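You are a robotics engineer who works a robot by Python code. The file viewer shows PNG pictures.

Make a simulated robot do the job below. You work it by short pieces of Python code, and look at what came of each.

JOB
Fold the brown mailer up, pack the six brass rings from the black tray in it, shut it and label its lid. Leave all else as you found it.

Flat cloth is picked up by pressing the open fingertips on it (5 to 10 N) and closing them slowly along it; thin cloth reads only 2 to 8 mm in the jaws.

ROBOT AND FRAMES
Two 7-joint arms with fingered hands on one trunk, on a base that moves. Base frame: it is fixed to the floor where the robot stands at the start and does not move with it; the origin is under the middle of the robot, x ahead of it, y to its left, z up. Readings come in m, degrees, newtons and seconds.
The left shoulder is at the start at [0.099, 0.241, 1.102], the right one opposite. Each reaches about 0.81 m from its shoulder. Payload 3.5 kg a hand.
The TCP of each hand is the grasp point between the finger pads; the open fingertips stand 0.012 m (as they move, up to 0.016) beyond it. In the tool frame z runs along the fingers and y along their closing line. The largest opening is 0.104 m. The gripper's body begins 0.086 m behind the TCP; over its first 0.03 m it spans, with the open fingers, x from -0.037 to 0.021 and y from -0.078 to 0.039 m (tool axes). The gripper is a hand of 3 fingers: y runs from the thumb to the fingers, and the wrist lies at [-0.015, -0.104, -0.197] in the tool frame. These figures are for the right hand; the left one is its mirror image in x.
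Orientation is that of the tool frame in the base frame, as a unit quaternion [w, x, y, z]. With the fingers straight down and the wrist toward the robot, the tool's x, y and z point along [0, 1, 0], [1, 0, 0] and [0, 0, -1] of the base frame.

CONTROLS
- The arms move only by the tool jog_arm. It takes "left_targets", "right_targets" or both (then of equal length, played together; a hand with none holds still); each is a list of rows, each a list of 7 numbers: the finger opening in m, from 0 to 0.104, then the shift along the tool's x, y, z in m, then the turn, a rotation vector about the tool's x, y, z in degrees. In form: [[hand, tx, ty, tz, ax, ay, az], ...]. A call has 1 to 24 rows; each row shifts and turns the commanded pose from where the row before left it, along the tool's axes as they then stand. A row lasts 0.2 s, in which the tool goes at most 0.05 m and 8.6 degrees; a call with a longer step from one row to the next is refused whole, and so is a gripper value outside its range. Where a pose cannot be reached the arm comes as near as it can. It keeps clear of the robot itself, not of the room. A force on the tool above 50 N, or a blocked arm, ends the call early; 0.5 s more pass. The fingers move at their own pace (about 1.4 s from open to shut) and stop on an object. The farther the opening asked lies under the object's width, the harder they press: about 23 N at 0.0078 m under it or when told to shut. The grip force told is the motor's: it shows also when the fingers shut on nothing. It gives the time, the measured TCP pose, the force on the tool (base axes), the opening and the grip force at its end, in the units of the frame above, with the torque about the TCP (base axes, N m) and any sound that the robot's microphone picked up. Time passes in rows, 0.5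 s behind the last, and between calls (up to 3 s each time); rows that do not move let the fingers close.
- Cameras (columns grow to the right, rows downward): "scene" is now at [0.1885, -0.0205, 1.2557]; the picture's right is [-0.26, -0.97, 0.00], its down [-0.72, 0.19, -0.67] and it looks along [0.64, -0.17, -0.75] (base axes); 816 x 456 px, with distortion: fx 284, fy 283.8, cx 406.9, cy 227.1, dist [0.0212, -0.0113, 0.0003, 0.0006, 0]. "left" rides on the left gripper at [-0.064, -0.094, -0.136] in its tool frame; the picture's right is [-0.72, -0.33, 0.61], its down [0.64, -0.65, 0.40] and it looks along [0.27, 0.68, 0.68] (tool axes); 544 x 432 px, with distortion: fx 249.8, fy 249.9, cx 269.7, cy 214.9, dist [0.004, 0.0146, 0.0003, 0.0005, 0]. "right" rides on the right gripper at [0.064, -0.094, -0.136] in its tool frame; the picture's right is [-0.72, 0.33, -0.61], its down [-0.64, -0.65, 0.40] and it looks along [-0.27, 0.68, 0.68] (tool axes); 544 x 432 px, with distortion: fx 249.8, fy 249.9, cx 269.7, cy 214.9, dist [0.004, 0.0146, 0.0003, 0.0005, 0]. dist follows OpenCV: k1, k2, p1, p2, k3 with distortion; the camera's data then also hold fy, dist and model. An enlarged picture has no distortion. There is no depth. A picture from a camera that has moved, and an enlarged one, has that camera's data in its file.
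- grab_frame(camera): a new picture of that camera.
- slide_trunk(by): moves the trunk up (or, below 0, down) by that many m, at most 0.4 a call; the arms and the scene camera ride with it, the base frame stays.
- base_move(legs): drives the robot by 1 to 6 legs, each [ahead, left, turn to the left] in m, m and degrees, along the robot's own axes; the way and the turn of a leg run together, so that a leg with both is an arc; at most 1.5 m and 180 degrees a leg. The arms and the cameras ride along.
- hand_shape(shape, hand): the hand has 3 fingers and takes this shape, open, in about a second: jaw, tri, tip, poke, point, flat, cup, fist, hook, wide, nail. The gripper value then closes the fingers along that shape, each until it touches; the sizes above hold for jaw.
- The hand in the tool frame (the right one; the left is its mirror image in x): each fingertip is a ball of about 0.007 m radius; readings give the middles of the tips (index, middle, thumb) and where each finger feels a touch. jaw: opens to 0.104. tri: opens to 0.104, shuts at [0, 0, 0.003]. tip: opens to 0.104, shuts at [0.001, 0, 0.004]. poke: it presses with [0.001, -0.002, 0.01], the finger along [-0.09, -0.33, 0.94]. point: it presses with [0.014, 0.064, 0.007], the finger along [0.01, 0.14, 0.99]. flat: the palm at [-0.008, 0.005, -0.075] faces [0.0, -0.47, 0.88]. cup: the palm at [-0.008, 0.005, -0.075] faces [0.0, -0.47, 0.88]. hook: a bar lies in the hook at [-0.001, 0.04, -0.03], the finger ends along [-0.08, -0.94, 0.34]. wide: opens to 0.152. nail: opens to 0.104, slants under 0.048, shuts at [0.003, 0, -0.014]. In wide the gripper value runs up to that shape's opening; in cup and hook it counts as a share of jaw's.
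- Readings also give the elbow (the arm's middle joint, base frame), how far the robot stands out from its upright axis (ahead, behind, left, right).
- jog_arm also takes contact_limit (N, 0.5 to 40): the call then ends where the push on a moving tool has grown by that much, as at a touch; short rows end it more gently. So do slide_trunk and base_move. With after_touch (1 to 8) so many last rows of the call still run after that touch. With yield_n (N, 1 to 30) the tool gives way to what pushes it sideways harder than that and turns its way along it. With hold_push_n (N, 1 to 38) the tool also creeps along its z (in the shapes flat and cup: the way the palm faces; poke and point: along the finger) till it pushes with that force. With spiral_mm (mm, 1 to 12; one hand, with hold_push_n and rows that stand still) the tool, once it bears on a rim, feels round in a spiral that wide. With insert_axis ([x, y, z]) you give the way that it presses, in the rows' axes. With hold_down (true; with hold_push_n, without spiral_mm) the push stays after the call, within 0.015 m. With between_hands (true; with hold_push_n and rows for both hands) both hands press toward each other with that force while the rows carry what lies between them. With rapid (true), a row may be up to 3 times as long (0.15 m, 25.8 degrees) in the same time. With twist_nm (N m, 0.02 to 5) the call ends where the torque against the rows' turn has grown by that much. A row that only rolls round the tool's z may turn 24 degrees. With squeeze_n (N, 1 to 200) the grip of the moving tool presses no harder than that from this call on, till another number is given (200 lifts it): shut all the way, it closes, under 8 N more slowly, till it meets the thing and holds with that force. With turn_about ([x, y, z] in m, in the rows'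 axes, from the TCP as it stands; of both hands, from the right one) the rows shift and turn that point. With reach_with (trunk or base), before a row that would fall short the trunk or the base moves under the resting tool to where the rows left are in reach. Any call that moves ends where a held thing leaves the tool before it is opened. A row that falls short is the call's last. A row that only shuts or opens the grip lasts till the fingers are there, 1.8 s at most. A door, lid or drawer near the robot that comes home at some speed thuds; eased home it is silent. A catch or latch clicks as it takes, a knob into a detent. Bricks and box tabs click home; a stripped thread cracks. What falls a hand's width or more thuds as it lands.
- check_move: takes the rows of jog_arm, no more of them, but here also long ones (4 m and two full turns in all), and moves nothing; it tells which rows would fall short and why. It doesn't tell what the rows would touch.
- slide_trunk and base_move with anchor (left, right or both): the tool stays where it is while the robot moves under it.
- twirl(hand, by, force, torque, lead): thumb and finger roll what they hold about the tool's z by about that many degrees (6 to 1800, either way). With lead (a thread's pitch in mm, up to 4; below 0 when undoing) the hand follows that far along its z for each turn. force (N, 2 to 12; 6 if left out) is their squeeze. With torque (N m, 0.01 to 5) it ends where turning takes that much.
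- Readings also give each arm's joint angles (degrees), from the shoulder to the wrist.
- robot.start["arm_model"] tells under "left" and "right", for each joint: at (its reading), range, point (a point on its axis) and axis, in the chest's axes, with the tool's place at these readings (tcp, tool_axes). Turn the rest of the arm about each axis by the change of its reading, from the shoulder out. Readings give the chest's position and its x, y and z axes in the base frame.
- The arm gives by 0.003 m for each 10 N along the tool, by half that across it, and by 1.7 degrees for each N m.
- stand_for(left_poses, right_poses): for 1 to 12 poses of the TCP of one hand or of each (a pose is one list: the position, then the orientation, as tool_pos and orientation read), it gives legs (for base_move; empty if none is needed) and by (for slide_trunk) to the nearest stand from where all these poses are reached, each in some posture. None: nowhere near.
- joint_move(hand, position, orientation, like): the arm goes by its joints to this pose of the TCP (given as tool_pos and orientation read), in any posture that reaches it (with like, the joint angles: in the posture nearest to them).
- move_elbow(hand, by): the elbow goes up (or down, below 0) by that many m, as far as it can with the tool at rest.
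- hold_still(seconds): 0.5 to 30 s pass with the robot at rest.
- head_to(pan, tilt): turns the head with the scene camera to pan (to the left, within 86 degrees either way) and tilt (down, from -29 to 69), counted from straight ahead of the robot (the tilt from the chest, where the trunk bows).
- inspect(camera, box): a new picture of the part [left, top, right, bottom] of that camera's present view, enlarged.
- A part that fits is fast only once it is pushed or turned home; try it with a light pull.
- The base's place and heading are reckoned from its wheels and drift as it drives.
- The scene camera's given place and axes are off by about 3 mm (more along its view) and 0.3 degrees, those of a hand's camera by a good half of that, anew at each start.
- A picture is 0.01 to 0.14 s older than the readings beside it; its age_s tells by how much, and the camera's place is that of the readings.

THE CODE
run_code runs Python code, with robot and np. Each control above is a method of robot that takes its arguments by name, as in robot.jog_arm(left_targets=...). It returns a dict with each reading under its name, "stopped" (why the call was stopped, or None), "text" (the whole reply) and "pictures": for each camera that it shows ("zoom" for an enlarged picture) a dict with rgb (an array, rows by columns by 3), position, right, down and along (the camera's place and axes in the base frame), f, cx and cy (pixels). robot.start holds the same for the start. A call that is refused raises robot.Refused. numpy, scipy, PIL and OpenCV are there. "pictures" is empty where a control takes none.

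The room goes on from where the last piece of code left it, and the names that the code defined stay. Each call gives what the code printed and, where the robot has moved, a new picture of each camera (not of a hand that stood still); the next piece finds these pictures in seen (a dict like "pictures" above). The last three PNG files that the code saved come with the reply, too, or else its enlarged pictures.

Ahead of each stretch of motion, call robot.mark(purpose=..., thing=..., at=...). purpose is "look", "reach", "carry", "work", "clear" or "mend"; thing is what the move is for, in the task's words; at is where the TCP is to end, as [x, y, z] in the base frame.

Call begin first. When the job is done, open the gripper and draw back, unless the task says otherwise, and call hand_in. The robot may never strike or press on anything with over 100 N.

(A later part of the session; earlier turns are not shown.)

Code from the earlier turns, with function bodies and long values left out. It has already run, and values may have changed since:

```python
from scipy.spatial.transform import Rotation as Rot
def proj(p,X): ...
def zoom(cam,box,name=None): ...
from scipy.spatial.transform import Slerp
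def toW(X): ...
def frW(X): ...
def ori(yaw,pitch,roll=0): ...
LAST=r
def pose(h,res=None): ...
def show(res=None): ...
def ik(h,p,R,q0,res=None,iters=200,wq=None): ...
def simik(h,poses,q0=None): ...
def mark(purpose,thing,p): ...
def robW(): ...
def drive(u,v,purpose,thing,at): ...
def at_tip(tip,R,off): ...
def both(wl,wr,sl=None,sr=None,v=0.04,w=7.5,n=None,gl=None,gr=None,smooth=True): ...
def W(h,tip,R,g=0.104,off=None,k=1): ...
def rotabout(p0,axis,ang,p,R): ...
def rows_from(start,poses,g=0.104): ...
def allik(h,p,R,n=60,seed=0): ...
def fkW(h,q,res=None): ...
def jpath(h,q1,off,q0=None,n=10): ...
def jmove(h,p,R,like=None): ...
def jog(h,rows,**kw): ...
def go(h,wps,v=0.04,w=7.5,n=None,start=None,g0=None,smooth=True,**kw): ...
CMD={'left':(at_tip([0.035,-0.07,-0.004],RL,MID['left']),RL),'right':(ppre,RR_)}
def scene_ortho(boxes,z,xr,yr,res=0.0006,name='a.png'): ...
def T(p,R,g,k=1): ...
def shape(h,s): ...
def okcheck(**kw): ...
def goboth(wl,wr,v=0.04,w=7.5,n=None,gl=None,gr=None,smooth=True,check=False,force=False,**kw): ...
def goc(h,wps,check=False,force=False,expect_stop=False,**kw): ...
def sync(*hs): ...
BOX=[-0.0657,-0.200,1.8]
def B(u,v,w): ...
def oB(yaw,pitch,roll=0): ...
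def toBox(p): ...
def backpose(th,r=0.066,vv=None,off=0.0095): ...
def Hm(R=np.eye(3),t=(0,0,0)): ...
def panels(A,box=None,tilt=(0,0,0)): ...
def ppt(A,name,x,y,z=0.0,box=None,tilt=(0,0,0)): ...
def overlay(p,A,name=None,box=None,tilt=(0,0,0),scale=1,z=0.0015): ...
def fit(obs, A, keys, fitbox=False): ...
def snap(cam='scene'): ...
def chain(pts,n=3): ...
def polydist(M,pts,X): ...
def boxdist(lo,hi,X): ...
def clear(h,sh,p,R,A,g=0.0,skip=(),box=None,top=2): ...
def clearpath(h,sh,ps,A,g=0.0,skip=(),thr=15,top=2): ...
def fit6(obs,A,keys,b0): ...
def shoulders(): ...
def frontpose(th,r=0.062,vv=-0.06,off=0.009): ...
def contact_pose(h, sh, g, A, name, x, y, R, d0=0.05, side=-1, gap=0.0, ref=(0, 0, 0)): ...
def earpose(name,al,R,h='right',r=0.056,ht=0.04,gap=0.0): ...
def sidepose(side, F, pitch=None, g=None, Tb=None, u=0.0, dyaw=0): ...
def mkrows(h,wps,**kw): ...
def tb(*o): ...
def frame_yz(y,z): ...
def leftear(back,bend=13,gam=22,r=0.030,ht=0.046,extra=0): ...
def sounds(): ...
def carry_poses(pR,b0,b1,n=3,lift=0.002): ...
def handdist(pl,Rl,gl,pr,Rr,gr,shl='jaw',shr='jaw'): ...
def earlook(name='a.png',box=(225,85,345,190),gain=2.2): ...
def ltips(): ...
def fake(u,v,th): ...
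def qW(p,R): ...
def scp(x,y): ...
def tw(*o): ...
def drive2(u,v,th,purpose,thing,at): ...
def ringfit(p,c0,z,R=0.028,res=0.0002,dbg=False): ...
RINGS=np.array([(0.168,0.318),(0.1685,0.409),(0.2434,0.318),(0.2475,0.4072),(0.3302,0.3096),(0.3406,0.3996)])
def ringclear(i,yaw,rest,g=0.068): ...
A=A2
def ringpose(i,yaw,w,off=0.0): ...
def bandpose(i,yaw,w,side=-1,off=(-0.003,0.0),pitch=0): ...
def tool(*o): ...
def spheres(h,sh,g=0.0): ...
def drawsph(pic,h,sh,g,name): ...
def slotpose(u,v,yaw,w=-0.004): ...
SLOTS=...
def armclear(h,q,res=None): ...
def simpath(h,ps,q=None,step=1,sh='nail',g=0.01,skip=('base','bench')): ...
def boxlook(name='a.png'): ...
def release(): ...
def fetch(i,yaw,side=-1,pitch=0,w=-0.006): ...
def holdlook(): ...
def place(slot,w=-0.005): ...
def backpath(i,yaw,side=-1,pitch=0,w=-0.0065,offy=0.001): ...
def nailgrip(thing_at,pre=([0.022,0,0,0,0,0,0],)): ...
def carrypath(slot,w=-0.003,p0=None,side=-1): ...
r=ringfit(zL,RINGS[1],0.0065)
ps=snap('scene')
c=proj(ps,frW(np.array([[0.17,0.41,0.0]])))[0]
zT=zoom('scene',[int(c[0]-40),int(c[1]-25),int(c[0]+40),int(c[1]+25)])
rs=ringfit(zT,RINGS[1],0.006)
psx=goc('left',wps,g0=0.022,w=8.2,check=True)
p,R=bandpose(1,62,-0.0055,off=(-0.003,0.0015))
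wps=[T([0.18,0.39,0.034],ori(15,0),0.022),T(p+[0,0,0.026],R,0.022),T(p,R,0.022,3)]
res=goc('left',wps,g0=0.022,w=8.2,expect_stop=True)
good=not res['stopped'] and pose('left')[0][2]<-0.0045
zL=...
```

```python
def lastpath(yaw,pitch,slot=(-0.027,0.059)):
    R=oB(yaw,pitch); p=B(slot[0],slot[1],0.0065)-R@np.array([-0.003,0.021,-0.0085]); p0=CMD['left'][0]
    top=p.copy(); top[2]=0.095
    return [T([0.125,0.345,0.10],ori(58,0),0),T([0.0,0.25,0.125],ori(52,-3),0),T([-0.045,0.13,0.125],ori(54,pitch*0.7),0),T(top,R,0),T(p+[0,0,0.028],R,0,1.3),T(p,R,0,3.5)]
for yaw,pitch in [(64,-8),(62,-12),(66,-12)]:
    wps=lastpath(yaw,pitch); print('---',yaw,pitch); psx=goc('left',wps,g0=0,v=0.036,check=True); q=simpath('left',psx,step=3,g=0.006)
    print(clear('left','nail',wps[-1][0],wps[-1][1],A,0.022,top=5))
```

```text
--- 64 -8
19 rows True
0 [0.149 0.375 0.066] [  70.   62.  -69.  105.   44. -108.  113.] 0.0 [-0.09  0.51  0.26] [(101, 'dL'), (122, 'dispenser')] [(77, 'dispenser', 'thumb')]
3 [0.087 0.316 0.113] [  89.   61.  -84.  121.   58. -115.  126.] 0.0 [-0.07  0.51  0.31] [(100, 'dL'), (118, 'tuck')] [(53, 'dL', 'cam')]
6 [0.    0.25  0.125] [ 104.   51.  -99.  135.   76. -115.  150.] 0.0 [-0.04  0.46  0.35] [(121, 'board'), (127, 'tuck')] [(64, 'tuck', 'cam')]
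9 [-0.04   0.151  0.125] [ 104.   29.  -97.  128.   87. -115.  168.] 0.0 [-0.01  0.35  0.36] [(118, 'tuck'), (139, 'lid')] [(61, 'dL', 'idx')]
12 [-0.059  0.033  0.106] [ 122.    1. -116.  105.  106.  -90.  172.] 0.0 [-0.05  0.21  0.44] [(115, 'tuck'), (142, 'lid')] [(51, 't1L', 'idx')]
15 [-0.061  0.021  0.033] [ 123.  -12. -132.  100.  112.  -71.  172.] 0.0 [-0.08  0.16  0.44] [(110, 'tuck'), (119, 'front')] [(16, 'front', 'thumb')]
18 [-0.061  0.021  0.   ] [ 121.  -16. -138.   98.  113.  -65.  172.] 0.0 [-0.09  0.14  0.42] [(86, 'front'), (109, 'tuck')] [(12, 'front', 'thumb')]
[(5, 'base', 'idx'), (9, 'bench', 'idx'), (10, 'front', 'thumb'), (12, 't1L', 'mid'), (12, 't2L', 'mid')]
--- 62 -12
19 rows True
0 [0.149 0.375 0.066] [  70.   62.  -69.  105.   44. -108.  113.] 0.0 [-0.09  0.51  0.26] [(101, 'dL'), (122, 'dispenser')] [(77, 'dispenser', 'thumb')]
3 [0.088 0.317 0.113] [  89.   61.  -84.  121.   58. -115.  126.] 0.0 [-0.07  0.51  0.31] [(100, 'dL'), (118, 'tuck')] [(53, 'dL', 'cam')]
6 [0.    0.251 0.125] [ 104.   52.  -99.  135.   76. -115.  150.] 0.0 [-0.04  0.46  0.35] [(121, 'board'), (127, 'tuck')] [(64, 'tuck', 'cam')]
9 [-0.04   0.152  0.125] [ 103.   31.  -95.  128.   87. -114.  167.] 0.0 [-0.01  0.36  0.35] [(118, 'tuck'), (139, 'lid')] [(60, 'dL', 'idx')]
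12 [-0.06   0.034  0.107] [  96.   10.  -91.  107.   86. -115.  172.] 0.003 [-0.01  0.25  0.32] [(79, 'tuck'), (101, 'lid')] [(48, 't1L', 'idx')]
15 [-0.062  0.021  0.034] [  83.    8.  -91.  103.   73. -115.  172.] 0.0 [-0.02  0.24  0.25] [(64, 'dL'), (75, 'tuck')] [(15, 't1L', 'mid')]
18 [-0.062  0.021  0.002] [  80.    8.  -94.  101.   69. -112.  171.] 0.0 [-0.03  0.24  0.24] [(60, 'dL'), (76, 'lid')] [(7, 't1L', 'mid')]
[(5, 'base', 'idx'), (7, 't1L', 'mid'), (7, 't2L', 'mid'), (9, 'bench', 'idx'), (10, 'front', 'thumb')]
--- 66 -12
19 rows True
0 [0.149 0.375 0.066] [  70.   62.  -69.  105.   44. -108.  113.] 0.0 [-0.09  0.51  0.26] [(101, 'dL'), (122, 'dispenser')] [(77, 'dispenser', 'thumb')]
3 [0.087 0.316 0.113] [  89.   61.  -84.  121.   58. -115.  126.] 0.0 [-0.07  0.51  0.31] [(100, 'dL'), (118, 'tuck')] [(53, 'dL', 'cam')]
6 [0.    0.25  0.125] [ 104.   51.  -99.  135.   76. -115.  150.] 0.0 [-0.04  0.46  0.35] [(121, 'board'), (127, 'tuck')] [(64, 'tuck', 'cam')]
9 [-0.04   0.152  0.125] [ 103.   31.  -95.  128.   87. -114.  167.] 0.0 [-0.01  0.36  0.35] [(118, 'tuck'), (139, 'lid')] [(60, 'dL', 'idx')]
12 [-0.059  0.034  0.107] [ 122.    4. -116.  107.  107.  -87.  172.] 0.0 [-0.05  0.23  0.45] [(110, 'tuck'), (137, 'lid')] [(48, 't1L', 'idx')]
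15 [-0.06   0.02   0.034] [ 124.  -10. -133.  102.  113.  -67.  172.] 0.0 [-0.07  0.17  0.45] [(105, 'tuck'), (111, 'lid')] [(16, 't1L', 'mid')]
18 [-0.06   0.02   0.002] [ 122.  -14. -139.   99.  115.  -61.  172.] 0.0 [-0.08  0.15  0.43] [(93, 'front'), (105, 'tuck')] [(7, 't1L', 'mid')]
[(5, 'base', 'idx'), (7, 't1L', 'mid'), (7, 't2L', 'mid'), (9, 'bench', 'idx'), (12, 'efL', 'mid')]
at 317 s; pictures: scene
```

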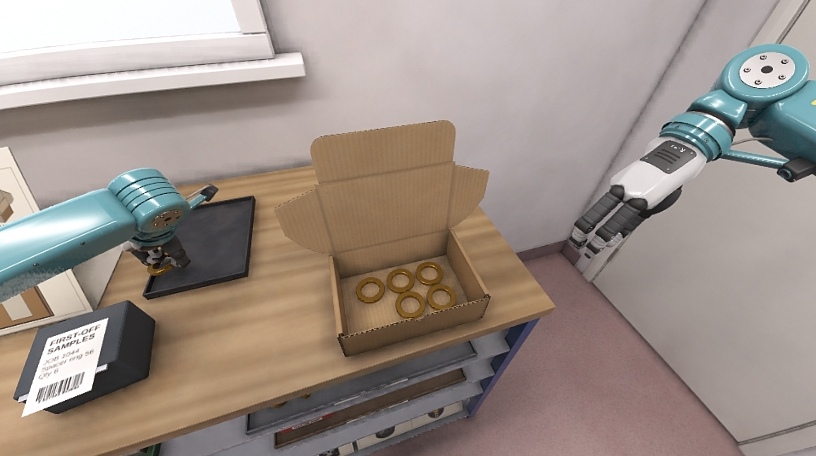

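```python
R=oB(60,-11); p=B(-0.027,0.059,0.0055)-R@np.array([-0.003,0.021,-0.0085])
wps=[T([0.13,0.345,0.095],ori(45,-2),0),T([0.01,0.25,0.122],ori(32,-8),0),T([-0.03,0.13,0.122],ori(34,-11),0),T([p[0]+0.022,p[1]+0.004,0.088],oB(44,-12),0),
     T(p+[0.010,0.0,0.032],oB(55,-12),0,1.2),T(p+[0.002,0,0.009],oB(59,-11),0,2),T(p,R,0,5)]
psx=goc('left',wps,g0=0,v=0.036,check=True); q=simpath('left',psx,step=1,g=0.006)
print(clear('left','nail',p,R,A,0.022,top=5))
```

```text
18 rows True
0 [0.15  0.374 0.065] [  70.   64.  -69.  106.   44. -104.  109.] 0.0 [-0.09  0.52  0.27] [(108, 'dL'), (124, 'board')] [(76, 'dispenser', 'thumb')]
1 [0.136 0.353 0.089] [  72.   65.  -68.  112.   47. -105.  105.] 0.0 [-0.09  0.52  0.27] [(113, 'dL'), (131, 'board')] [(79, 'dispenser', 'thumb')]
2 [0.117 0.332 0.101] [  73.   65.  -67.  118.   49. -107.  104.] 0.0 [-0.09  0.52  0.28] [(114, 'dL'), (136, 'dispenser')] [(63, 'dL', 'cam')]
3 [0.088 0.312 0.11 ] [  74.   65.  -66.  124.   53. -110.  107.] 0.0 [-0.09  0.52  0.28] [(119, 'dL'), (138, 'dispenser')] [(54, 'dL', 'cam')]
4 [0.055 0.292 0.117] [  74.   64.  -65.  130.   56. -114.  110.] 0.0 [-0.09  0.52  0.28] [(130, 'dL'), (137, 'dispenser')] [(63, 'dL', 'cam')]
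5 [0.026 0.269 0.121] [  78.   62.  -69.  136.   61. -115.  115.] 0.0 [-0.08  0.51  0.28] [(141, 'board'), (141, 'dL')] [(80, 'dL', 'cam')]
6 [0.006 0.243 0.122] [  84.   58.  -75.  138.   65. -115.  121.] 0.0 [-0.06  0.49  0.29] [(129, 'board'), (145, 'tuck')] [(84, 'dL', 'palm')]
7 [-0.008  0.212  0.122] [  89.   51.  -81.  137.   69. -115.  130.] 0.0 [-0.04  0.46  0.31] [(120, 'board'), (134, 'tuck')] [(62, 'dL', 'idx')]
8 [-0.02   0.176  0.122] [  93.   43.  -85.  134.   73. -114.  137.] 0.0 [-0.03  0.42  0.32] [(125, 'board'), (125, 'tuck')] [(39, 'dL', 'idx')]
9 [-0.028  0.141  0.122] [  94.   36.  -85.  130.   75. -115.  142.] 0.0 [-0.01  0.38  0.32] [(119, 'tuck'), (138, 'dL')] [(33, 'dL', 'idx')]
10 [-0.033  0.103  0.12 ] [  95.   28.  -87.  124.   76. -115.  146.] 0.0 [-0.01  0.34  0.32] [(106, 'tuck'), (126, 'dL')] [(37, 'dL', 'idx')]
11 [-0.036  0.06   0.11 ] [  94.   19.  -88.  116.   76. -115.  150.] 0.0 [-0.01  0.3   0.31] [(88, 'tuck'), (107, 'dL')] [(39, 'lid', 'idx')]
12 [-0.039  0.03   0.095] [  92.   13.  -89.  109.   75. -114.  152.] 0.0 [-0.01  0.27  0.3 ] [(77, 'tuck'), (92, 'lid')] [(42, 'lid', 'idx')]
13 [-0.043  0.024  0.073] [  90.   11.  -90.  107.   74. -113.  157.] 0.0 [-0.01  0.26  0.29] [(73, 'tuck'), (82, 'dL')] [(31, 't1L', 'mid')]
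14 [-0.05   0.022  0.041] [  86.   10.  -93.  105.   72. -112.  163.] 0.0 [-0.02  0.25  0.27] [(70, 'dL'), (73, 'tuck')] [(19, 't1L', 'mid')]
15 [-0.057  0.022  0.019] [  83.    9.  -94.  103.   71. -112.  167.] 0.0 [-0.02  0.25  0.26] [(64, 'dL'), (75, 'lid')] [(13, 't1L', 'mid')]
16 [-0.061  0.022  0.006] [  82.    8.  -95.  102.   70. -112.  170.] 0.0 [-0.03  0.24  0.25] [(61, 'dL'), (76, 'lid')] [(10, 't1L', 'mid')]
17 [-0.062  0.022  0.   ] [  81.    8.  -96.  101.   69. -111.  170.] 0.0 [-0.03  0.24  0.24] [(61, 'dL'), (76, 'lid')] [(9, 't1L', 'mid')]
[(4, 'base', 'idx'), (8, 'bench', 'idx'), (8, 'front', 'thumb'), (9, 't1L', 'mid'), (9, 't2L', 'mid')]
at 317 s; pictures: scene
```

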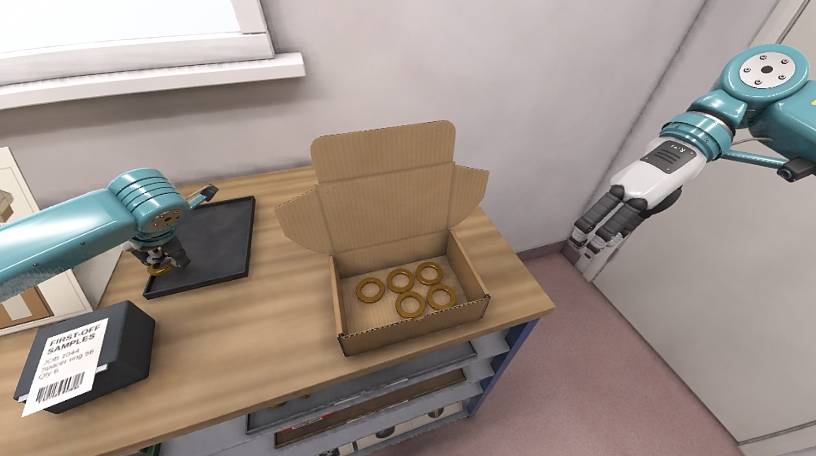

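```python
mark('carry','brass ring',p)
res=goc('left',wps,g0=0,v=0.033,expect_stop=True); show(); zL=zoom('left',[180,150,390,370],'l.png'); z1=boxlook('a.png')
```

```text
t 321.4 stopped None []
left p [-0.0634  0.0234 -0.0001] ypr [ 58.2 -11.    0.1] F [-0.4 -0.2  0.4] w 0.0048 7.7 nail q [87.1, 6.9, -102.1, 101.6, 75.1, -104.8, 172.5]
   tips [[-0.055, 0.0294, 0.0115], [-0.0648, 0.036, 0.0579], [-0.0652, 0.0125, 0.0169]] [('left_touch', [[-0.0033, 0.0021, -0.0088], None, [-0.003, -0.0076, -0.0117]])]
right p [-0.1412 -0.2619  0.1964] ypr [97.7 11.7  0.2] F [ 0.3 -0.3  0.8] w 0.0322 0.0 jaw q [89.4, 63.2, -73.3, 94.2, -43.6, 93.6, 101.7]
   tips [[-0.1502, -0.2383, 0.1971], [-0.1334, -0.2353, 0.1974], [-0.1373, -0.2853, 0.1891]] []
at 321 s; pictures: scene, left, l.png, a.png
```

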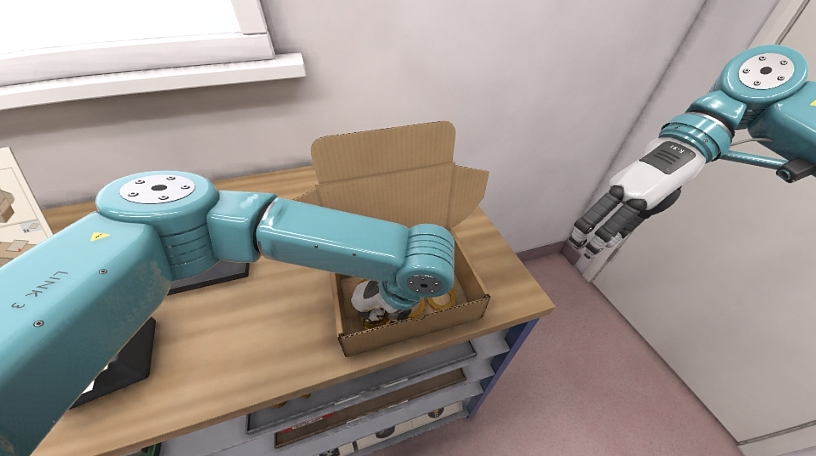

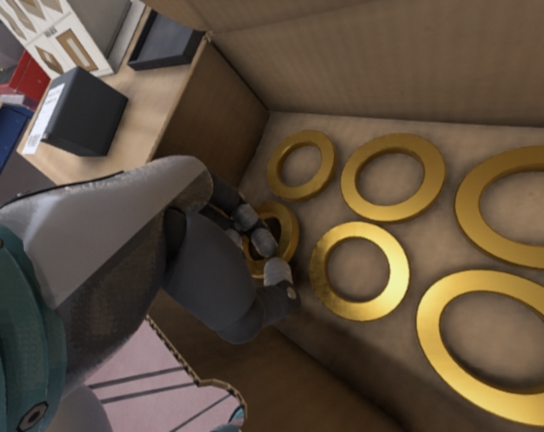

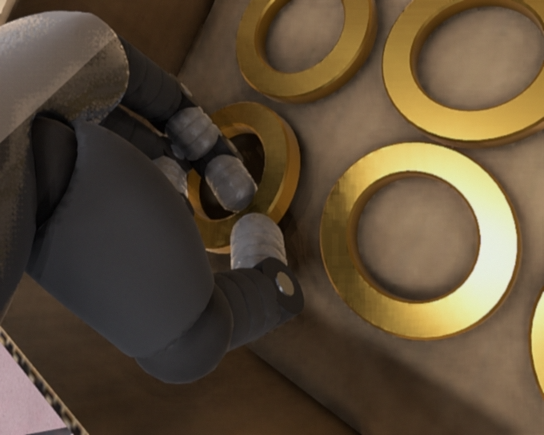

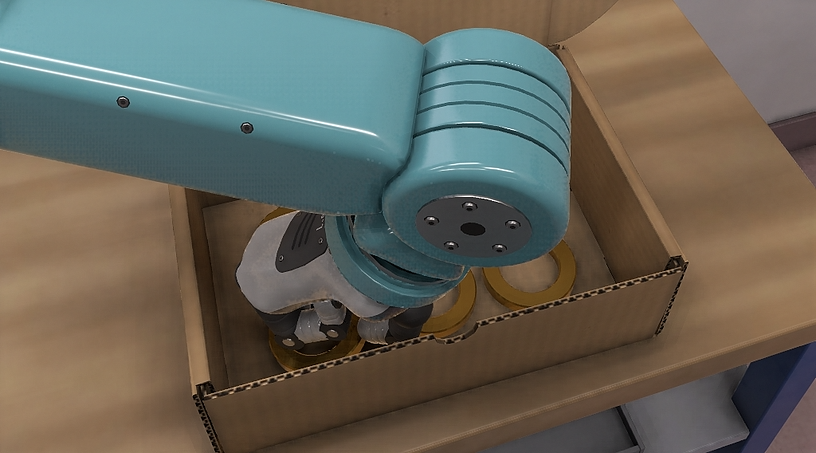

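```python
def AA(**k):
    a=dict(A); a.update(k); return a
def flappose(side,tilt,th,gam,lead,x=0.103,y=0.049,thumb_out=True,htilt=None,A0=None):
    s=1 if side=='L' else -1; A0=A0 or A
    a=dict(A0); a.update(lid=tilt); a['d'+side]=th; p=ppt(a,'d'+side,x,s*y,0.0)
    a.update(lid=tilt if htilt is None else htilt); a['d'+side]=th+lead; M=panels(a)['d'+side][0][:3,:3]
    Y=M[:,2]*(1 if thumb_out else -1); Z=-(np.cos(np.radians(gam))*s*M[:,1]+np.sin(np.radians(gam))*M[:,0]); R=np.c_[np.cross(Y,Z),Y,Z]
    return p-R@np.array([0,0,0.0035]),R
def slerpR(Ra,Rb,t): return Slerp([0,1],Rot.from_matrix(np.array([Ra,Rb])))(t).as_matrix()
def interp(pa,pb,n): return [(pa[0]*(1-t)+pb[0]*t,slerpR(pa[1],pb[1],t)) for t in np.linspace(0,1,n+1)[1:]]
def track(h,ps,q,res,sub=4,prev=None,label=''):
    for i,pr in enumerate(ps):
        for p,R in (interp(prev,pr,sub) if prev is not None else [pr]): q,e,el=ik(h,p,R,q,res)
        prev=pr; wr=pr[0]+pr[1]@np.array([0.015 if h=='left' else -0.015,-0.104,-0.197])
        print(label,h[0],i,pr[0].round(3),q.round(0),round(e,3),'el',el.round(2),'wr',wr.round(2))
    return q
def tuckpose(tilt,th,lead=0,r=0.057,v=0.0):
    a=AA(lid=tilt,tuck=th); p=ppt(a,'tuck',r,v,0.0); a['tuck']=th+lead; M=panels(a)['tuck'][0][:3,:3]
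    Y=-M[:,2]; Z=-M[:,0]; R=np.c_[np.cross(Y,Z),Y,Z]; return p-R@np.array([0,0,0.0035]),R
st=fake(-0.49,-0.02,0)
print([toW(np.array(st['chest axes']).T@[0.02,s*0.2405,0]+st['chest position']).round(3) for s in (1,-1)])
tk=[tuckpose(0,0,0),tuckpose(4,30,8),tuckpose(4,60,0),tuckpose(4,90,-12)]
ql=track('left',tk,[85,40,-75,110,60,-95,90],st,label='tuck')
for out,gam,seq in [(True,50,[(0,0,18,0),(0,30,12,0),(3,60,5,3),(8,92,0,8),(34,92,0,28)]),(False,28,[(0,0,5,0),(0,30,-5,0),(3,60,-15,3),(8,92,-24,3),(34,92,-24,8)])]:
    print('--- thumb out',out)
    L=[flappose('L',t,th,gam,ld,thumb_out=out,htilt=ht) for t,th,ld,ht in seq]; Rr=[flappose('R',t,th,gam,ld,thumb_out=out,htilt=ht) for t,th,ld,ht in seq]
    mid=(np.array([-0.02,0.2,0.25]),ori(-75,30)); 
    track('left',[mid]+L,ql,st,prev=tk[-1],sub=8); 
    p0=(np.array([-0.10,-0.29,0.2]),ori(115,12))
    track('right',Rr,LAST['right_joint angles'],st,prev=p0,sub=8)
    print([handdist(a[0],a[1],0.003,b[0],b[1],0.003) for a,b in zip(L,Rr)][-2:])
    for (t,th,ld,ht),l in zip(seq,L): print(clear('left','jaw',l[0],l[1],AA(lid=t,dL=th,dR=th,tuck=55),0.003,skip=('dL',),top=2))
```

```text
[array([-0.431,  0.222,  0.326]), array([-0.432, -0.259,  0.326])]
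tuck l 0 [ 0.06  -0.023  0.289] [106.   9. -73.  81.  63. -97.  65.] 0.0 el [-0.13  0.24  0.39] wr [-0.04 -0.01  0.49]
tuck l 1 [ 0.015 -0.022  0.279] [ 105.   15.  -91.  123.   21. -105.   97.] 0.0 el [-0.14  0.27  0.37] wr [-0.19 -0.    0.36]
tuck l 2 [-0.005 -0.021  0.256] [  91.   13. -102.  127.  -20. -115.   93.] 0.0 el [-0.13  0.26  0.29] wr [-0.23  0.    0.25]
tuck l 3 [-0.012 -0.021  0.226] [  81.   12. -113.  118.  -51. -115.   94.] 0.0 el [-0.14  0.26  0.24] wr [-0.22  0.    0.15]
--- thumb out True
 l 0 [-0.02  0.2   0.25] [ 113.   71. -103.  101.  -26.   51.  113.] 0.0 el [-0.31  0.5   0.36] wr [-0.05  0.39  0.37]
 l 1 [0.063 0.14  0.181] [ 99.  24. -94.  38. -35. 106.  24.] 0.0 el [-0.14  0.32  0.34] wr [0.13 0.28 0.34]
 l 2 [0.037 0.133 0.181] [101.  46. -95.  80. -36.  71.  51.] 0.0 el [-0.2   0.42  0.34] wr [0.04 0.29 0.34]
 l 3 [0.013 0.115 0.179] [ 110.   57. -105.  109.  -53.   38.   83.] 0.0 el [-0.25  0.46  0.36] wr [-0.05  0.26  0.34]
 l 4 [-0.004  0.089  0.174] [ 105.   55. -101.  131. -131.   38.  172.] 0.0 el [-0.24  0.45  0.35] wr [-0.14  0.19  0.32]
 l 5 [-0.04   0.09   0.136] [  29.   49.  -44.  143. -164.   49.  144.] 0.0 el [-0.33  0.44  0.14] wr [-0.22  0.19  0.23]
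 r 0 [ 0.053 -0.186  0.181] [ 89.  29. -68.  49. -53. 107.  36.] 0.0 el [-0.16 -0.38  0.3 ] wr [ 0.11 -0.33  0.34]
 r 1 [ 0.028 -0.178  0.181] [ 83.  48. -66.  85. -54.  77.  65.] 0.0 el [-0.21 -0.47  0.29] wr [ 0.03 -0.33  0.34]
 r 2 [ 0.004 -0.158  0.179] [ 83.  58. -71. 113. -74.  50.  99.] 0.0 el [-0.25 -0.5   0.29] wr [-0.07 -0.3   0.34]
 r 3 [-0.01  -0.131  0.174] [  81.   55.  -75.  133. -131.   52.  165.] 0.0 el [-0.24 -0.49  0.28] wr [-0.15 -0.23  0.32]
 r 4 [-0.047 -0.13   0.136] [  20.   40.  -35.  144. -164.   55.  135.] 0.005 el [-0.35 -0.44  0.1 ] wr [-0.23 -0.22  0.23]
[(114, 'mid', 'mid'), (114, 'mid', 'mid')]
[(30, 'lid', 'mid'), (51, 'tuck', 'mid')]
[(31, 'lid', 'mid'), (48, 'tuck', 'mid')]
[(32, 'lid', 'mid'), (38, 'tuck', 'mid')]
[(28, 'tuck', 'mid'), (31, 'lid', 'mid')]
[(18, 'tuck', 'palm'), (31, 'lid', 'mid')]
--- thumb out False
 l 0 [-0.02  0.2   0.25] [ 113.   71. -103.  101.  -26.   51.  113.] 0.0 el [-0.31  0.5   0.36] wr [-0.05  0.39  0.37]
 l 1 [0.063 0.14  0.18 ] [ 114.   59. -126.  105.   -7.    4.  172.] 0.0 el [-0.26  0.47  0.36] wr [-0.05  0.32  0.26]
 l 2 [0.037 0.134 0.18 ] [ 120.   60. -133.  127.    3.  -34.  172.] 0.0 el [-0.27  0.47  0.38] wr [-0.13  0.26  0.26]
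 l 3 [0.013 0.117 0.178] [  97.   53. -111.  139.    4.  -78.  172.] 0.0 el [-0.23  0.45  0.32] wr [-0.19  0.18  0.25]
 l 4 [-0.004  0.09   0.173] [  79.   33.  -93.  135.    3. -115.  172.] 0.015 el [-0.17  0.36  0.24] wr [-0.21  0.07  0.24]
 l 5 [-0.04   0.091  0.136] [  41.   27.  -74.  136.  -37. -113.  146.] 0.0 el [-0.26  0.33  0.1 ] wr [-0.26  0.07  0.19]
 r 0 [ 0.053 -0.187  0.18 ] [ 117.   61. -130.  110.   -6.   -1.  172.] 0.0 el [-0.27 -0.51  0.37] wr [-0.07 -0.35  0.26]
 r 1 [ 0.028 -0.179  0.18 ] [ 120.   61. -133.  130.    3.  -39.  172.] 0.0 el [-0.28 -0.51  0.38] wr [-0.14 -0.29  0.26]
 r 2 [ 0.004 -0.16   0.178] [  95.   52. -108.  141.    4.  -84.  172.] 0.0 el [-0.23 -0.48  0.31] wr [-0.2  -0.21  0.25]
 r 3 [-0.011 -0.132  0.173] [  77.   34.  -92.  135.    2. -115.  172.] 0.027 el [-0.18 -0.4   0.24] wr [-0.22 -0.1   0.24]
 r 4 [-0.047 -0.131  0.136] [  34.   22.  -69.  136.  -45. -112.  139.] 0.0 el [-0.29 -0.35  0.07] wr [-0.26 -0.1   0.19]
[(60, 'cam', 'cam'), (60, 'cam', 'cam')]
[(39, 'lid', 'idx'), (60, 'tuck', 'idx')]
[(37, 'lid', 'idx'), (59, 'tuck', 'idx')]
[(36, 'lid', 'idx'), (57, 'tuck', 'idx')]
[(34, 'lid', 'idx'), (53, 'tuck', 'idx')]
[(32, 'tuck', 'thumb'), (33, 'lid', 'idx')]
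at 321 s; pictures: none, as the robot has not moved
```

```python
def tuckpose2(side,tilt,th,gam,lead,r=0.052,v=0.075):
    s=1 if side=='L' else -1
    a=AA(lid=tilt,tuck=th); p=ppt(a,'tuck',r,s*v,0.0); a['tuck']=th+lead; M=panels(a)['tuck'][0][:3,:3]
    Y=M[:,2]; Z=-(np.sin(np.radians(gam))*M[:,0]+np.cos(np.radians(gam))*s*M[:,1]); R=np.c_[np.cross(Y,Z),Y,Z]; return p-R@np.array([0,0,0.0035]),R
for su in (-0.47,):
  st=fake(su,-0.02,0)
  for gam,seq in [(50,[(0,0,15,0),(0,30,5,0),(3,60,-7,3),(8,92,-18,8),(33,92,-18,24)]),(40,[(0,0,15,0),(0,30,5,0),(3,60,-7,3),(8,92,-18,8),(33,92,-18,15)])]:
    print('---',su,gam)
    L=[flappose('L',t,th,gam,ld,htilt=ht) for t,th,ld,ht in seq]; Rr=[flappose('R',t,th,gam,ld,htilt=ht) for t,th,ld,ht in seq]
    track('left',L,[99,24,-94,38,-35,106,24],st,sub=8); track('left',L,[99,24,-94,38,145,-106,-156],st,sub=8,label='B')
    for (t,th,ld,ht),l in zip(seq,L): print(clear('left','jaw',l[0],l[1],AA(lid=t,dL=th,dR=th,tuck=55),0.003,skip=('dL',),top=2))
  for gam in (35,50):
    tk=[tuckpose2('R',t,th,gam,ld) for t,th,ld in [(0,0,15),(4,30,10),(4,60,0),(4,90,-12)]]
    track('right',tk,LAST['right_joint angles'],st,prev=(np.array([-0.10,-0.29,0.2]),ori(115,12)),sub=8,label='tuck%d'%gam)
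```

```text
--- -0.47 50
 l 0 [0.063 0.14  0.181] [ 99.  28. -94.  47. -35. 104.  26.] 0.0 el [-0.13  0.34  0.34] wr [0.14 0.28 0.34]
 l 1 [0.037 0.133 0.181] [101.  46. -95.  81. -35.  76.  47.] 0.0 el [-0.18  0.42  0.34] wr [0.06 0.29 0.34]
 l 2 [0.013 0.116 0.179] [105.  57. -99. 106. -45.  49.  68.] 0.0 el [-0.22  0.46  0.35] wr [-0.02  0.27  0.34]
 l 3 [-0.004  0.089  0.174] [ 121.   57. -120.  127.  -93.   20.  128.] 0.0 el [-0.24  0.46  0.39] wr [-0.1   0.22  0.32]
 l 4 [-0.039  0.09   0.138] [  93.   66. -106.  141. -155.   26.  160.] 0.0 el [-0.26  0.49  0.31] wr [-0.17  0.23  0.25]
B l 0 [0.063 0.14  0.181] [  99.   28.  -94.   47.  145. -104. -154.] 0.0 el [-0.13  0.34  0.34] wr [0.14 0.28 0.34]
B l 1 [0.037 0.133 0.181] [ 101.   46.  -95.   81.  145.  -76. -133.] 0.0 el [-0.18  0.42  0.34] wr [0.06 0.29 0.34]
B l 2 [0.013 0.116 0.179] [ 105.   57.  -99.  106.  135.  -49. -112.] 0.0 el [-0.22  0.46  0.35] wr [-0.02  0.27  0.34]
B l 3 [-0.004  0.089  0.174] [ 121.   57. -120.  127.   87.  -20.  -52.] 0.0 el [-0.24  0.46  0.39] wr [-0.1   0.22  0.32]
B l 4 [-0.039  0.09   0.138] [  93.   66. -106.  141.   25.  -26.  -20.] 0.0 el [-0.26  0.49  0.31] wr [-0.17  0.23  0.25]
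[(30, 'lid', 'mid'), (51, 'tuck', 'mid')]
[(32, 'lid', 'mid'), (51, 'tuck', 'mid')]
[(34, 'lid', 'mid'), (43, 'tuck', 'mid')]
[(34, 'lid', 'mid'), (35, 'tuck', 'mid')]
[(22, 'tuck', 'palm'), (33, 'lid', 'mid')]
--- -0.47 40
 l 0 [0.063 0.14  0.18 ] [ 95.  32. -90.  49. -31. 102.  20.] 0.0 el [-0.14  0.36  0.32] wr [0.13 0.3  0.32]
 l 1 [0.037 0.134 0.181] [ 96.  51. -91.  84. -32.  71.  38.] 0.0 el [-0.2   0.44  0.32] wr [0.05 0.31 0.32]
 l 2 [0.013 0.116 0.179] [ 99.  62. -96. 110. -44.  42.  58.] 0.0 el [-0.24  0.47  0.33] wr [-0.04  0.29  0.31]
 l 3 [-0.004  0.089  0.173] [ 109.   62. -111.  132. -121.   18.  142.] 0.0 el [-0.25  0.48  0.35] wr [-0.12  0.23  0.3 ]
 l 4 [-0.039  0.09   0.138] [  86.   68. -100.  140. -155.   23.  157.] 0.0 el [-0.27  0.49  0.3 ] wr [-0.17  0.23  0.25]
B l 0 [0.063 0.14  0.18 ] [  95.   32.  -90.   50.  149. -102. -160.] 0.0 el [-0.14  0.36  0.32] wr [0.13 0.3  0.32]
B l 1 [0.037 0.134 0.181] [  96.   51.  -91.   84.  148.  -71. -142.] 0.0 el [-0.2   0.44  0.32] wr [0.05 0.31 0.32]
B l 2 [0.013 0.116 0.179] [  99.   62.  -96.  110.  136.  -42. -122.] 0.0 el [-0.24  0.47  0.33] wr [-0.04  0.29  0.31]
B l 3 [-0.004  0.089  0.173] [ 109.   62. -111.  132.   59.  -18.  -38.] 0.0 el [-0.25  0.48  0.35] wr [-0.12  0.23  0.3 ]
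B l 4 [-0.039  0.09   0.138] [  86.   68. -100.  140.   25.  -23.  -23.] 0.0 el [-0.27  0.49  0.3 ] wr [-0.17  0.23  0.25]
[(32, 'lid', 'mid'), (53, 'tuck', 'mid')]
[(33, 'lid', 'mid'), (53, 'tuck', 'mid')]
[(35, 'lid', 'mid'), (51, 'tuck', 'mid')]
[(36, 'lid', 'mid'), (47, 'tuck', 'mid')]
[(23, 'tuck', 'mid'), (33, 'lid', 'mid')]
tuck35 r 0 [ 0.057 -0.101  0.282] [ 95.  22. -62.  52. -51. 108.  24.] 0.0 el [-0.12 -0.35  0.34] wr [ 0.12 -0.26  0.43]
tuck35 r 1 [ 0.017 -0.1    0.273] [ 89.  40. -59.  96. -64.  86.  24.] 0.0 el [-0.17 -0.44  0.31] wr [ 0.   -0.25  0.44]
tuck35 r 2 [-0.002 -0.099  0.253] [ 83.  49. -59. 118. -80.  72.  24.] 0.0 el [-0.2  -0.47  0.29] wr [-0.07 -0.25  0.4 ]
tuck35 r 3 [-0.008 -0.099  0.226] [  76.   56.  -61.  131. -102.   59.   24.] 0.0 el [-0.23 -0.49  0.27] wr [-0.12 -0.25  0.35]
tuck50 r 0 [ 0.057 -0.1    0.283] [101.  18. -66.  51. -57. 111.  33.] 0.0 el [-0.12 -0.33  0.36] wr [ 0.12 -0.22  0.46]
tuck50 r 1 [ 0.016 -0.099  0.274] [ 96.  38. -64. 100. -71.  88.  42.] 0.0 el [-0.16 -0.42  0.34] wr [-0.02 -0.21  0.46]
tuck50 r 2 [-0.002 -0.099  0.253] [ 92.  46. -65. 123. -91.  76.  47.] 0.0 el [-0.19 -0.46  0.32] wr [-0.1  -0.21  0.42]
tuck50 r 3 [-0.008 -0.098  0.226] [  84.   51.  -70.  138. -119.   68.   53.] 0.0 el [-0.21 -0.48  0.29] wr [-0.15 -0.21  0.35]
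at 321 s; pictures: none, as the robot has not moved
```

```python
p0,R0_=CMD['left']
wps=[T(p0+[0.008,0.0,0.03],oB(56,-12),0.022,1.3),T(p0+[0.022,0.004,0.09],oB(44,-12),0.022),T([-0.045,0.07,0.14],ori(10,-6),0.022),T([-0.05,0.13,0.165],ori(-45,0),0.022)]
psx=goc('left',wps,g0=0.022,w=8.2,check=True); simpath('left',psx,step=2,g=0.022)
mark('clear','brass ring',wps[-1][0]); release()
res=goc('left',wps,g0=0.022,w=8.2); res=shape('left','jaw'); show(); z1=boxlook('a.png')
```

```text
CHECK: left hand would fall short: row 13, 14 (row 13: joint 4 at its end (1 is at the shoulder); short by 0.009 m and 8.0 degrees; the last pose is in reach with the trunk moved by 0.05 m; with reach_with the robot looks for a place from which the rows are in reach)
left fingertips at the last pose, as now bent (base frame): [[0.641, -0.227, 1.085], [0.645, -0.213, 1.13], [0.629, -0.211, 1.086]]
14 rows False
0 [-0.055  0.022  0.028] [  90.    9. -100.  103.   77. -105.  168.] 0.0 [-0.02  0.24  0.29] [(73, 'tuck'), (74, 'dL')] [(16, 'front', 'thumb')]
2 [-0.04   0.027  0.096] [  99.   13.  -96.  109.   79. -107.  153.] 0.0 [-0.01  0.26  0.34] [(81, 'tuck'), (102, 'lid')] [(41, 'lid', 'idx')]
4 [-0.042  0.047  0.125] [ 103.   18.  -95.  119.   77. -107.  141.] 0.0 [-0.01  0.29  0.36] [(107, 'tuck'), (133, 'lid')] [(38, 'lid', 'idx')]
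6 [-0.045  0.071  0.141] [ 106.   24.  -95.  128.   73. -104.  129.] 0.0 [-0.01  0.32  0.37] [(133, 'tuck'), (157, 'lid')] [(39, 'lid', 'idx')]
8 [-0.047  0.089  0.151] [108.  32. -94. 136.  68. -97. 114.] 0.0 [-0.02  0.37  0.38] [(157, 'board'), (157, 'tuck')] [(43, 'lid', 'idx')]
10 [-0.048  0.107  0.16 ] [109.  42. -94. 142.  65. -89.  97.] 0.0 [-0.03  0.42  0.38] [(131, 'board'), (174, 'tuck')] [(50, 'lid', 'idx')]
12 [-0.05   0.123  0.164] [ 117.   51. -101.  144.   67.  -73.   79.] 0.005 [-0.05  0.47  0.4 ] [(129, 'board'), (177, 'tuck')] [(61, 'dL', 'idx')]
13 [-0.05   0.13   0.165] [ 123.   55. -109.  144.   69.  -63.   69.] 0.007 [-0.07  0.49  0.41] [(138, 'board'), (179, 'tuck')] [(67, 'dL', 'mid')]
CHECK: left hand would fall short: row 13, 14 (row 13: joint 4 at its end (1 is at the shoulder); short by 0.009 m and 8.0 degrees; the last pose is in reach with the trunk moved by 0.05 m; with reach_with the robot looks for a place from which the rows are in reach)
left fingertips at the last pose, as now bent (base frame): [[0.649, -0.235, 1.085], [0.644, -0.211, 1.12], [0.626, -0.206, 1.086]]
Traceback (most recent call last):
  File "code159", line 5, in <module>
    res=goc('left',wps,g0=0.022,w=8.2); res=shape('left','jaw'); show(); z1=boxlook('a.png')
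  File "code25", line 22, in goc
    if not ok and not force: raise RuntimeError('not in reach')
                             ^^^^^^^^^^^^^^^^^^^^^^^^^^^^^^^^^^
RuntimeError: not in reach
at 323 s; pictures: scene, left
```

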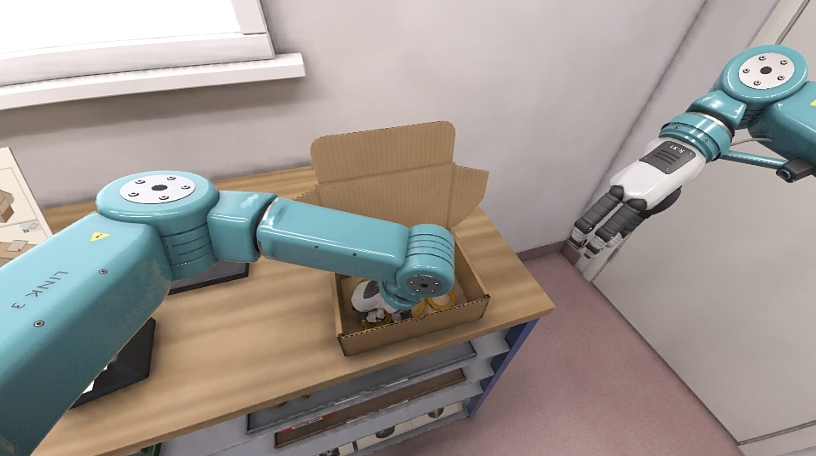

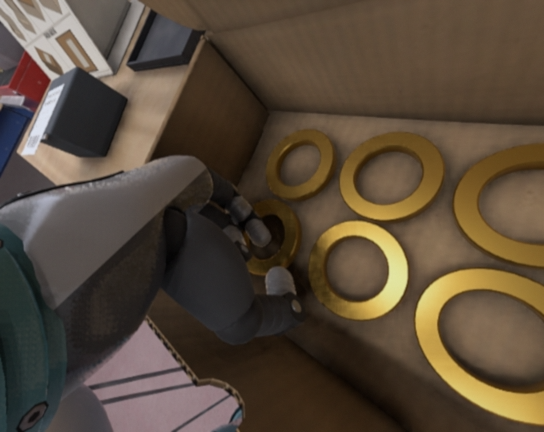

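```python
wps[-1]=T([-0.04,0.105,0.15],ori(-45,-6),0.022); wps[2]=T([-0.042,0.06,0.135],ori(12,-8),0.022)
print(clear('left','jaw',wps[-1][0],wps[-1][1],A,0.104))
res=goc('left',wps,g0=0.022,w=8.2); res=shape('left','jaw'); show(); z1=boxlook('a.png')
```

```text
[(41, 'lid', 'mid'), (44, 'dL', 'mid')]
t 326.8 stopped None []
left p [-0.0414  0.104   0.1503] ypr [-45.3  -5.9  -0.3] F [0.2 0.5 0.5] w 0.0969 0.1 jaw q [111.4, 48.7, -97.4, 137.4, 71.6, -70.8, 66.1]
   tips [[-0.0051, 0.0592, 0.1407], [0.0039, 0.0737, 0.1411], [-0.0832, 0.1444, 0.1545]] []
right p [-0.141  -0.262   0.1965] ypr [97.7 11.7  0.1] F [-0.3  1.5  0. ] w 0.0322 0.1 jaw q [91.1, 63.4, -74.2, 94.4, -42.9, 93.6, 102.0]
   tips [[-0.15, -0.2384, 0.1972], [-0.1331, -0.2354, 0.1975], [-0.1371, -0.2854, 0.1892]] []
at 327 s; pictures: scene, left, a.png
```

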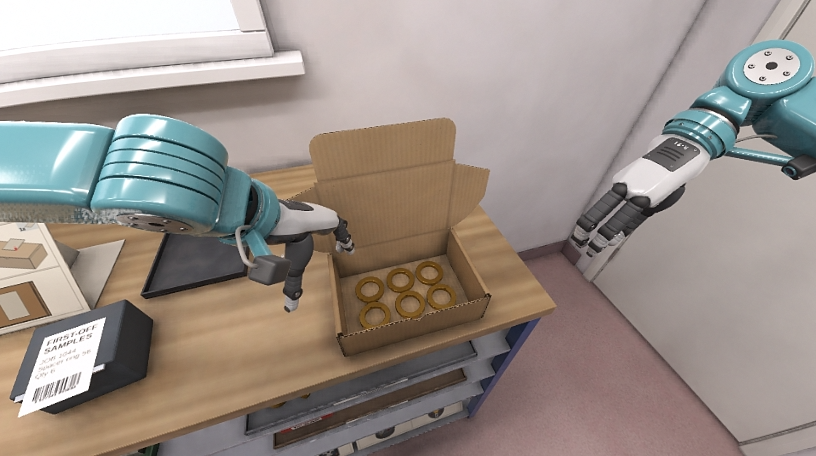

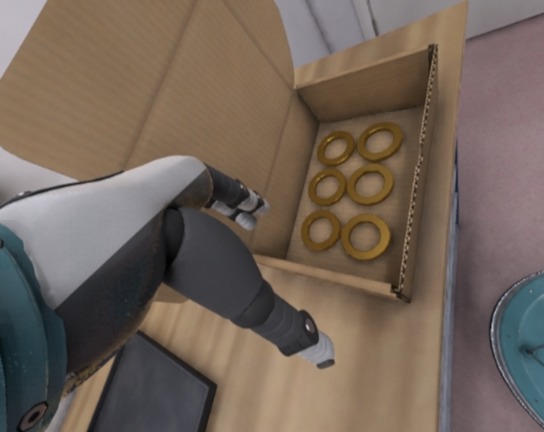

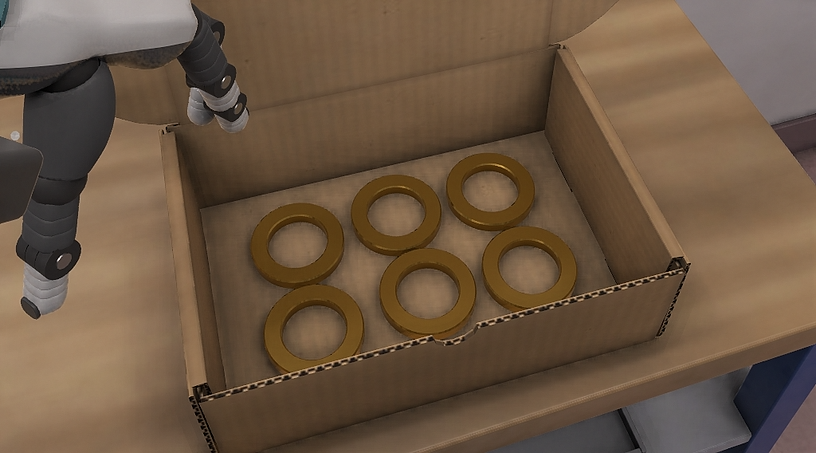

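```python
zD1=zoom('scene',[0,290,170,425],'b.png')
res=drive2(-0.47,-0.008,-1.7,'reach','lid of the mailer',[-0.09,0.11,0.15]); sync(); show(); print(robW(),shoulders())
ps=snap('scene'); c=proj(ps,frW(np.array([B(0.02,0.0,0.13)])))[0]
z1=zoom('scene',[int(c[0]-150),int(c[1]-125),int(c[0]+150),int(c[1]+115)],'a.png'); overlay(z1,A,'c.png');
```

```text
t 328.5 stopped None []
left p [-0.0859  0.0999  0.1509] ypr [-30.3  -5.9  -0.3] F [ 0.8 -0.2  0.1] w 0.0973 0.0 jaw q [111.4, 48.7, -97.4, 137.4, 71.6, -70.8, 66.1]
   tips [[-0.0403, 0.0664, 0.1429], [-0.0306, 0.0798, 0.1412], [-0.1383, 0.1301, 0.1557]] []
right p [-0.0875 -0.2815  0.194 ] ypr [112.7  11.7   0.2] F [-0.9 -0.2 -1.6] w 0.0322 0.1 jaw q [91.1, 63.4, -74.2, 94.4, -42.9, 93.6, 102.0]
   tips [[-0.1023, -0.2611, 0.1947], [-0.0869, -0.2538, 0.195], [-0.0777, -0.3031, 0.1867]] []
[-0.469 -0.003 -2.7  ] [array([-0.399,  0.235,  0.321]), array([-0.421, -0.245,  0.32 ])]
at 329 s; pictures: scene, right, left, b.png, a.png, c.png
```

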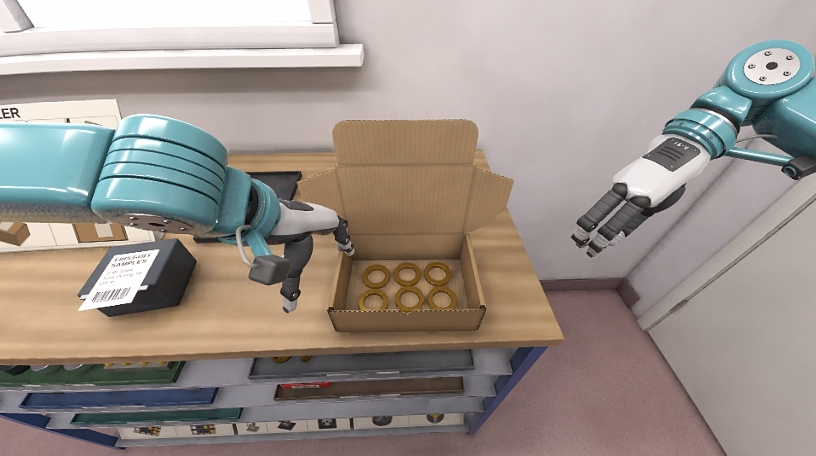

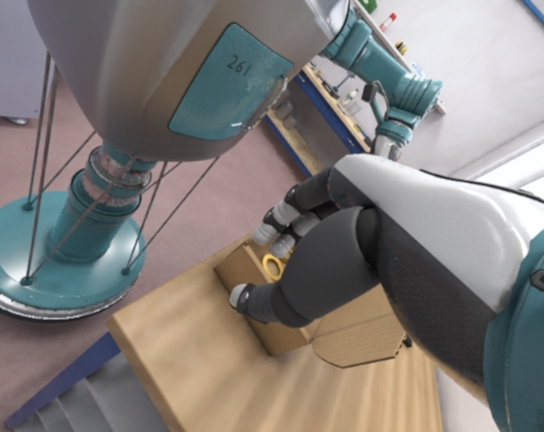

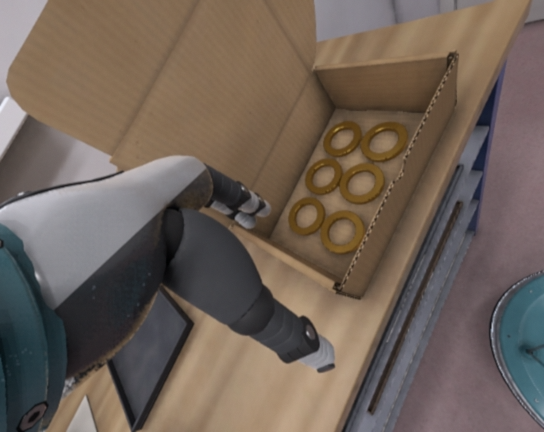

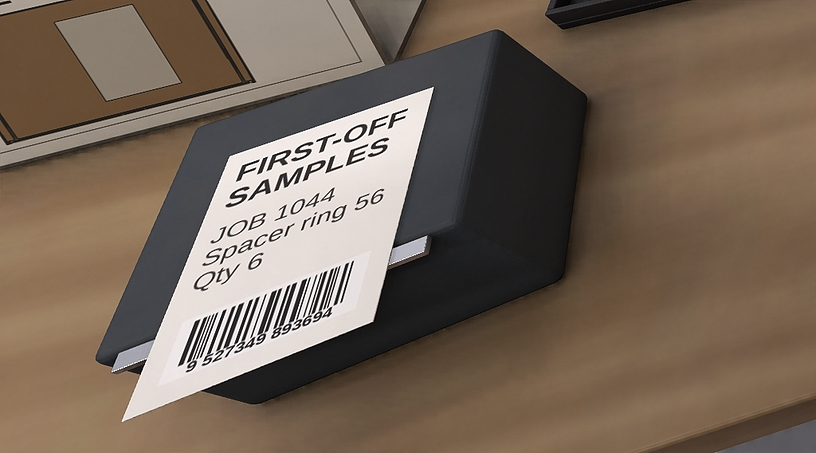

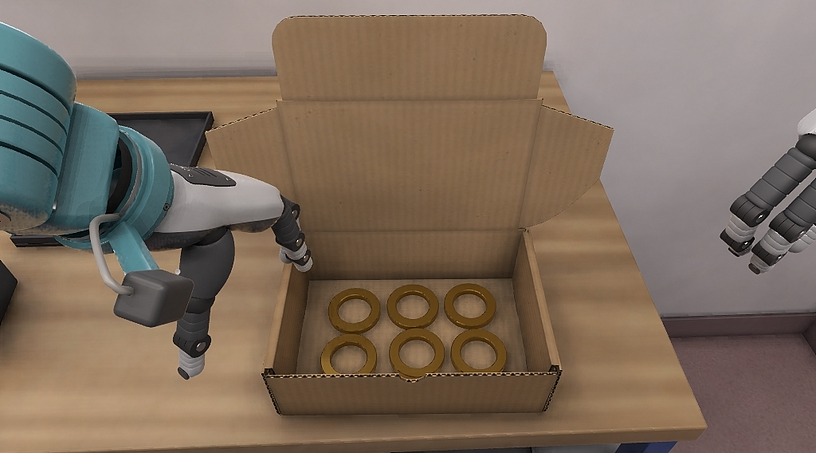

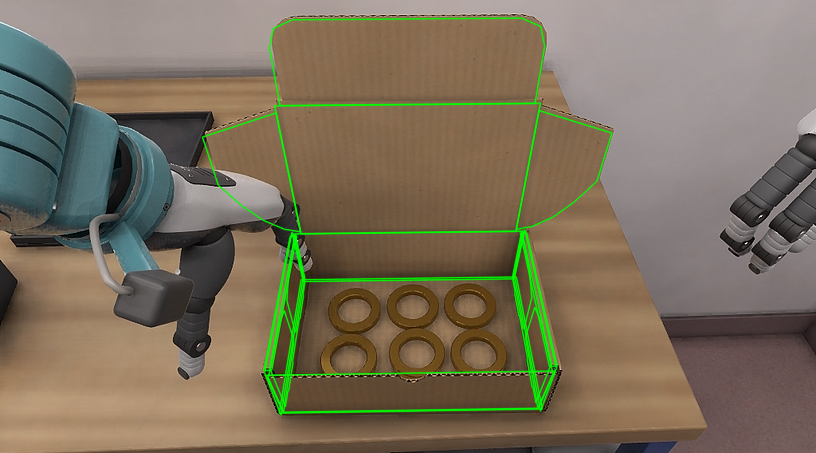

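```python
pl=snap('left'); pr=snap('right')
obs=[(z1,263,374,'sL',-0.08,0.078,-0.0015),(z1,278,414,'sL',-0.08,0.0,-0.0015),(z1,546,412,'sR',-0.08,0.0,-0.0015),(z1,561,371,'sR',-0.08,-0.078,-0.0015),
     (z1,276,101,'lid',0.1535,0.1115,0),(z1,543,99,'lid',0.1535,-0.1115,0),(z1,205,132,'dL',0.1225,0.0685,0),(z1,613,128,'dR',0.1225,-0.0685,0),
     (z1,291,17,'tuck',0.072,0.086,0),(z1,526,15,'tuck',0.072,-0.086,0),(pl,111,158,'lid',0.1535,0.1115,0),(pl,360,298,'sL',-0.08,0.0,-0.0015),(pr,397,357,'dR',0.1225,-0.0685,0),(pr,343,367,'dR',0.067,-0.0685,0)]
A2,bx=fit(obs,A,['lid','tuck','dL','dR'],fitbox=True); A=A2; BOX[:]=bx
overlay(pl,A,'l.png',scale=2); overlay(pr,A,'r.png',scale=2); overlay(z1,A,'c.png');
```

```text
{'lid': -2.0, 'tuck': 1.8, 'dL': -0.3, 'dR': -0.2, 'u_mm': -23.8, 'v_mm': -22.6, 'ang': -2.0} res [-0.7, -1.2, 0.8, 0.9, -0.8, -0.0, 0.8, -1.3, 2.2, 0.3, -1.5, 0.6, 1.5, 0.7, -0.3, 2.0, 4.7, 0.8, -2.2, 1.7, -2.9, 4.5, 0.7, 2.0, -1.7, 1.3, 0.2, 1.0]
at 331 s; pictures: l.png, r.png, c.png
```

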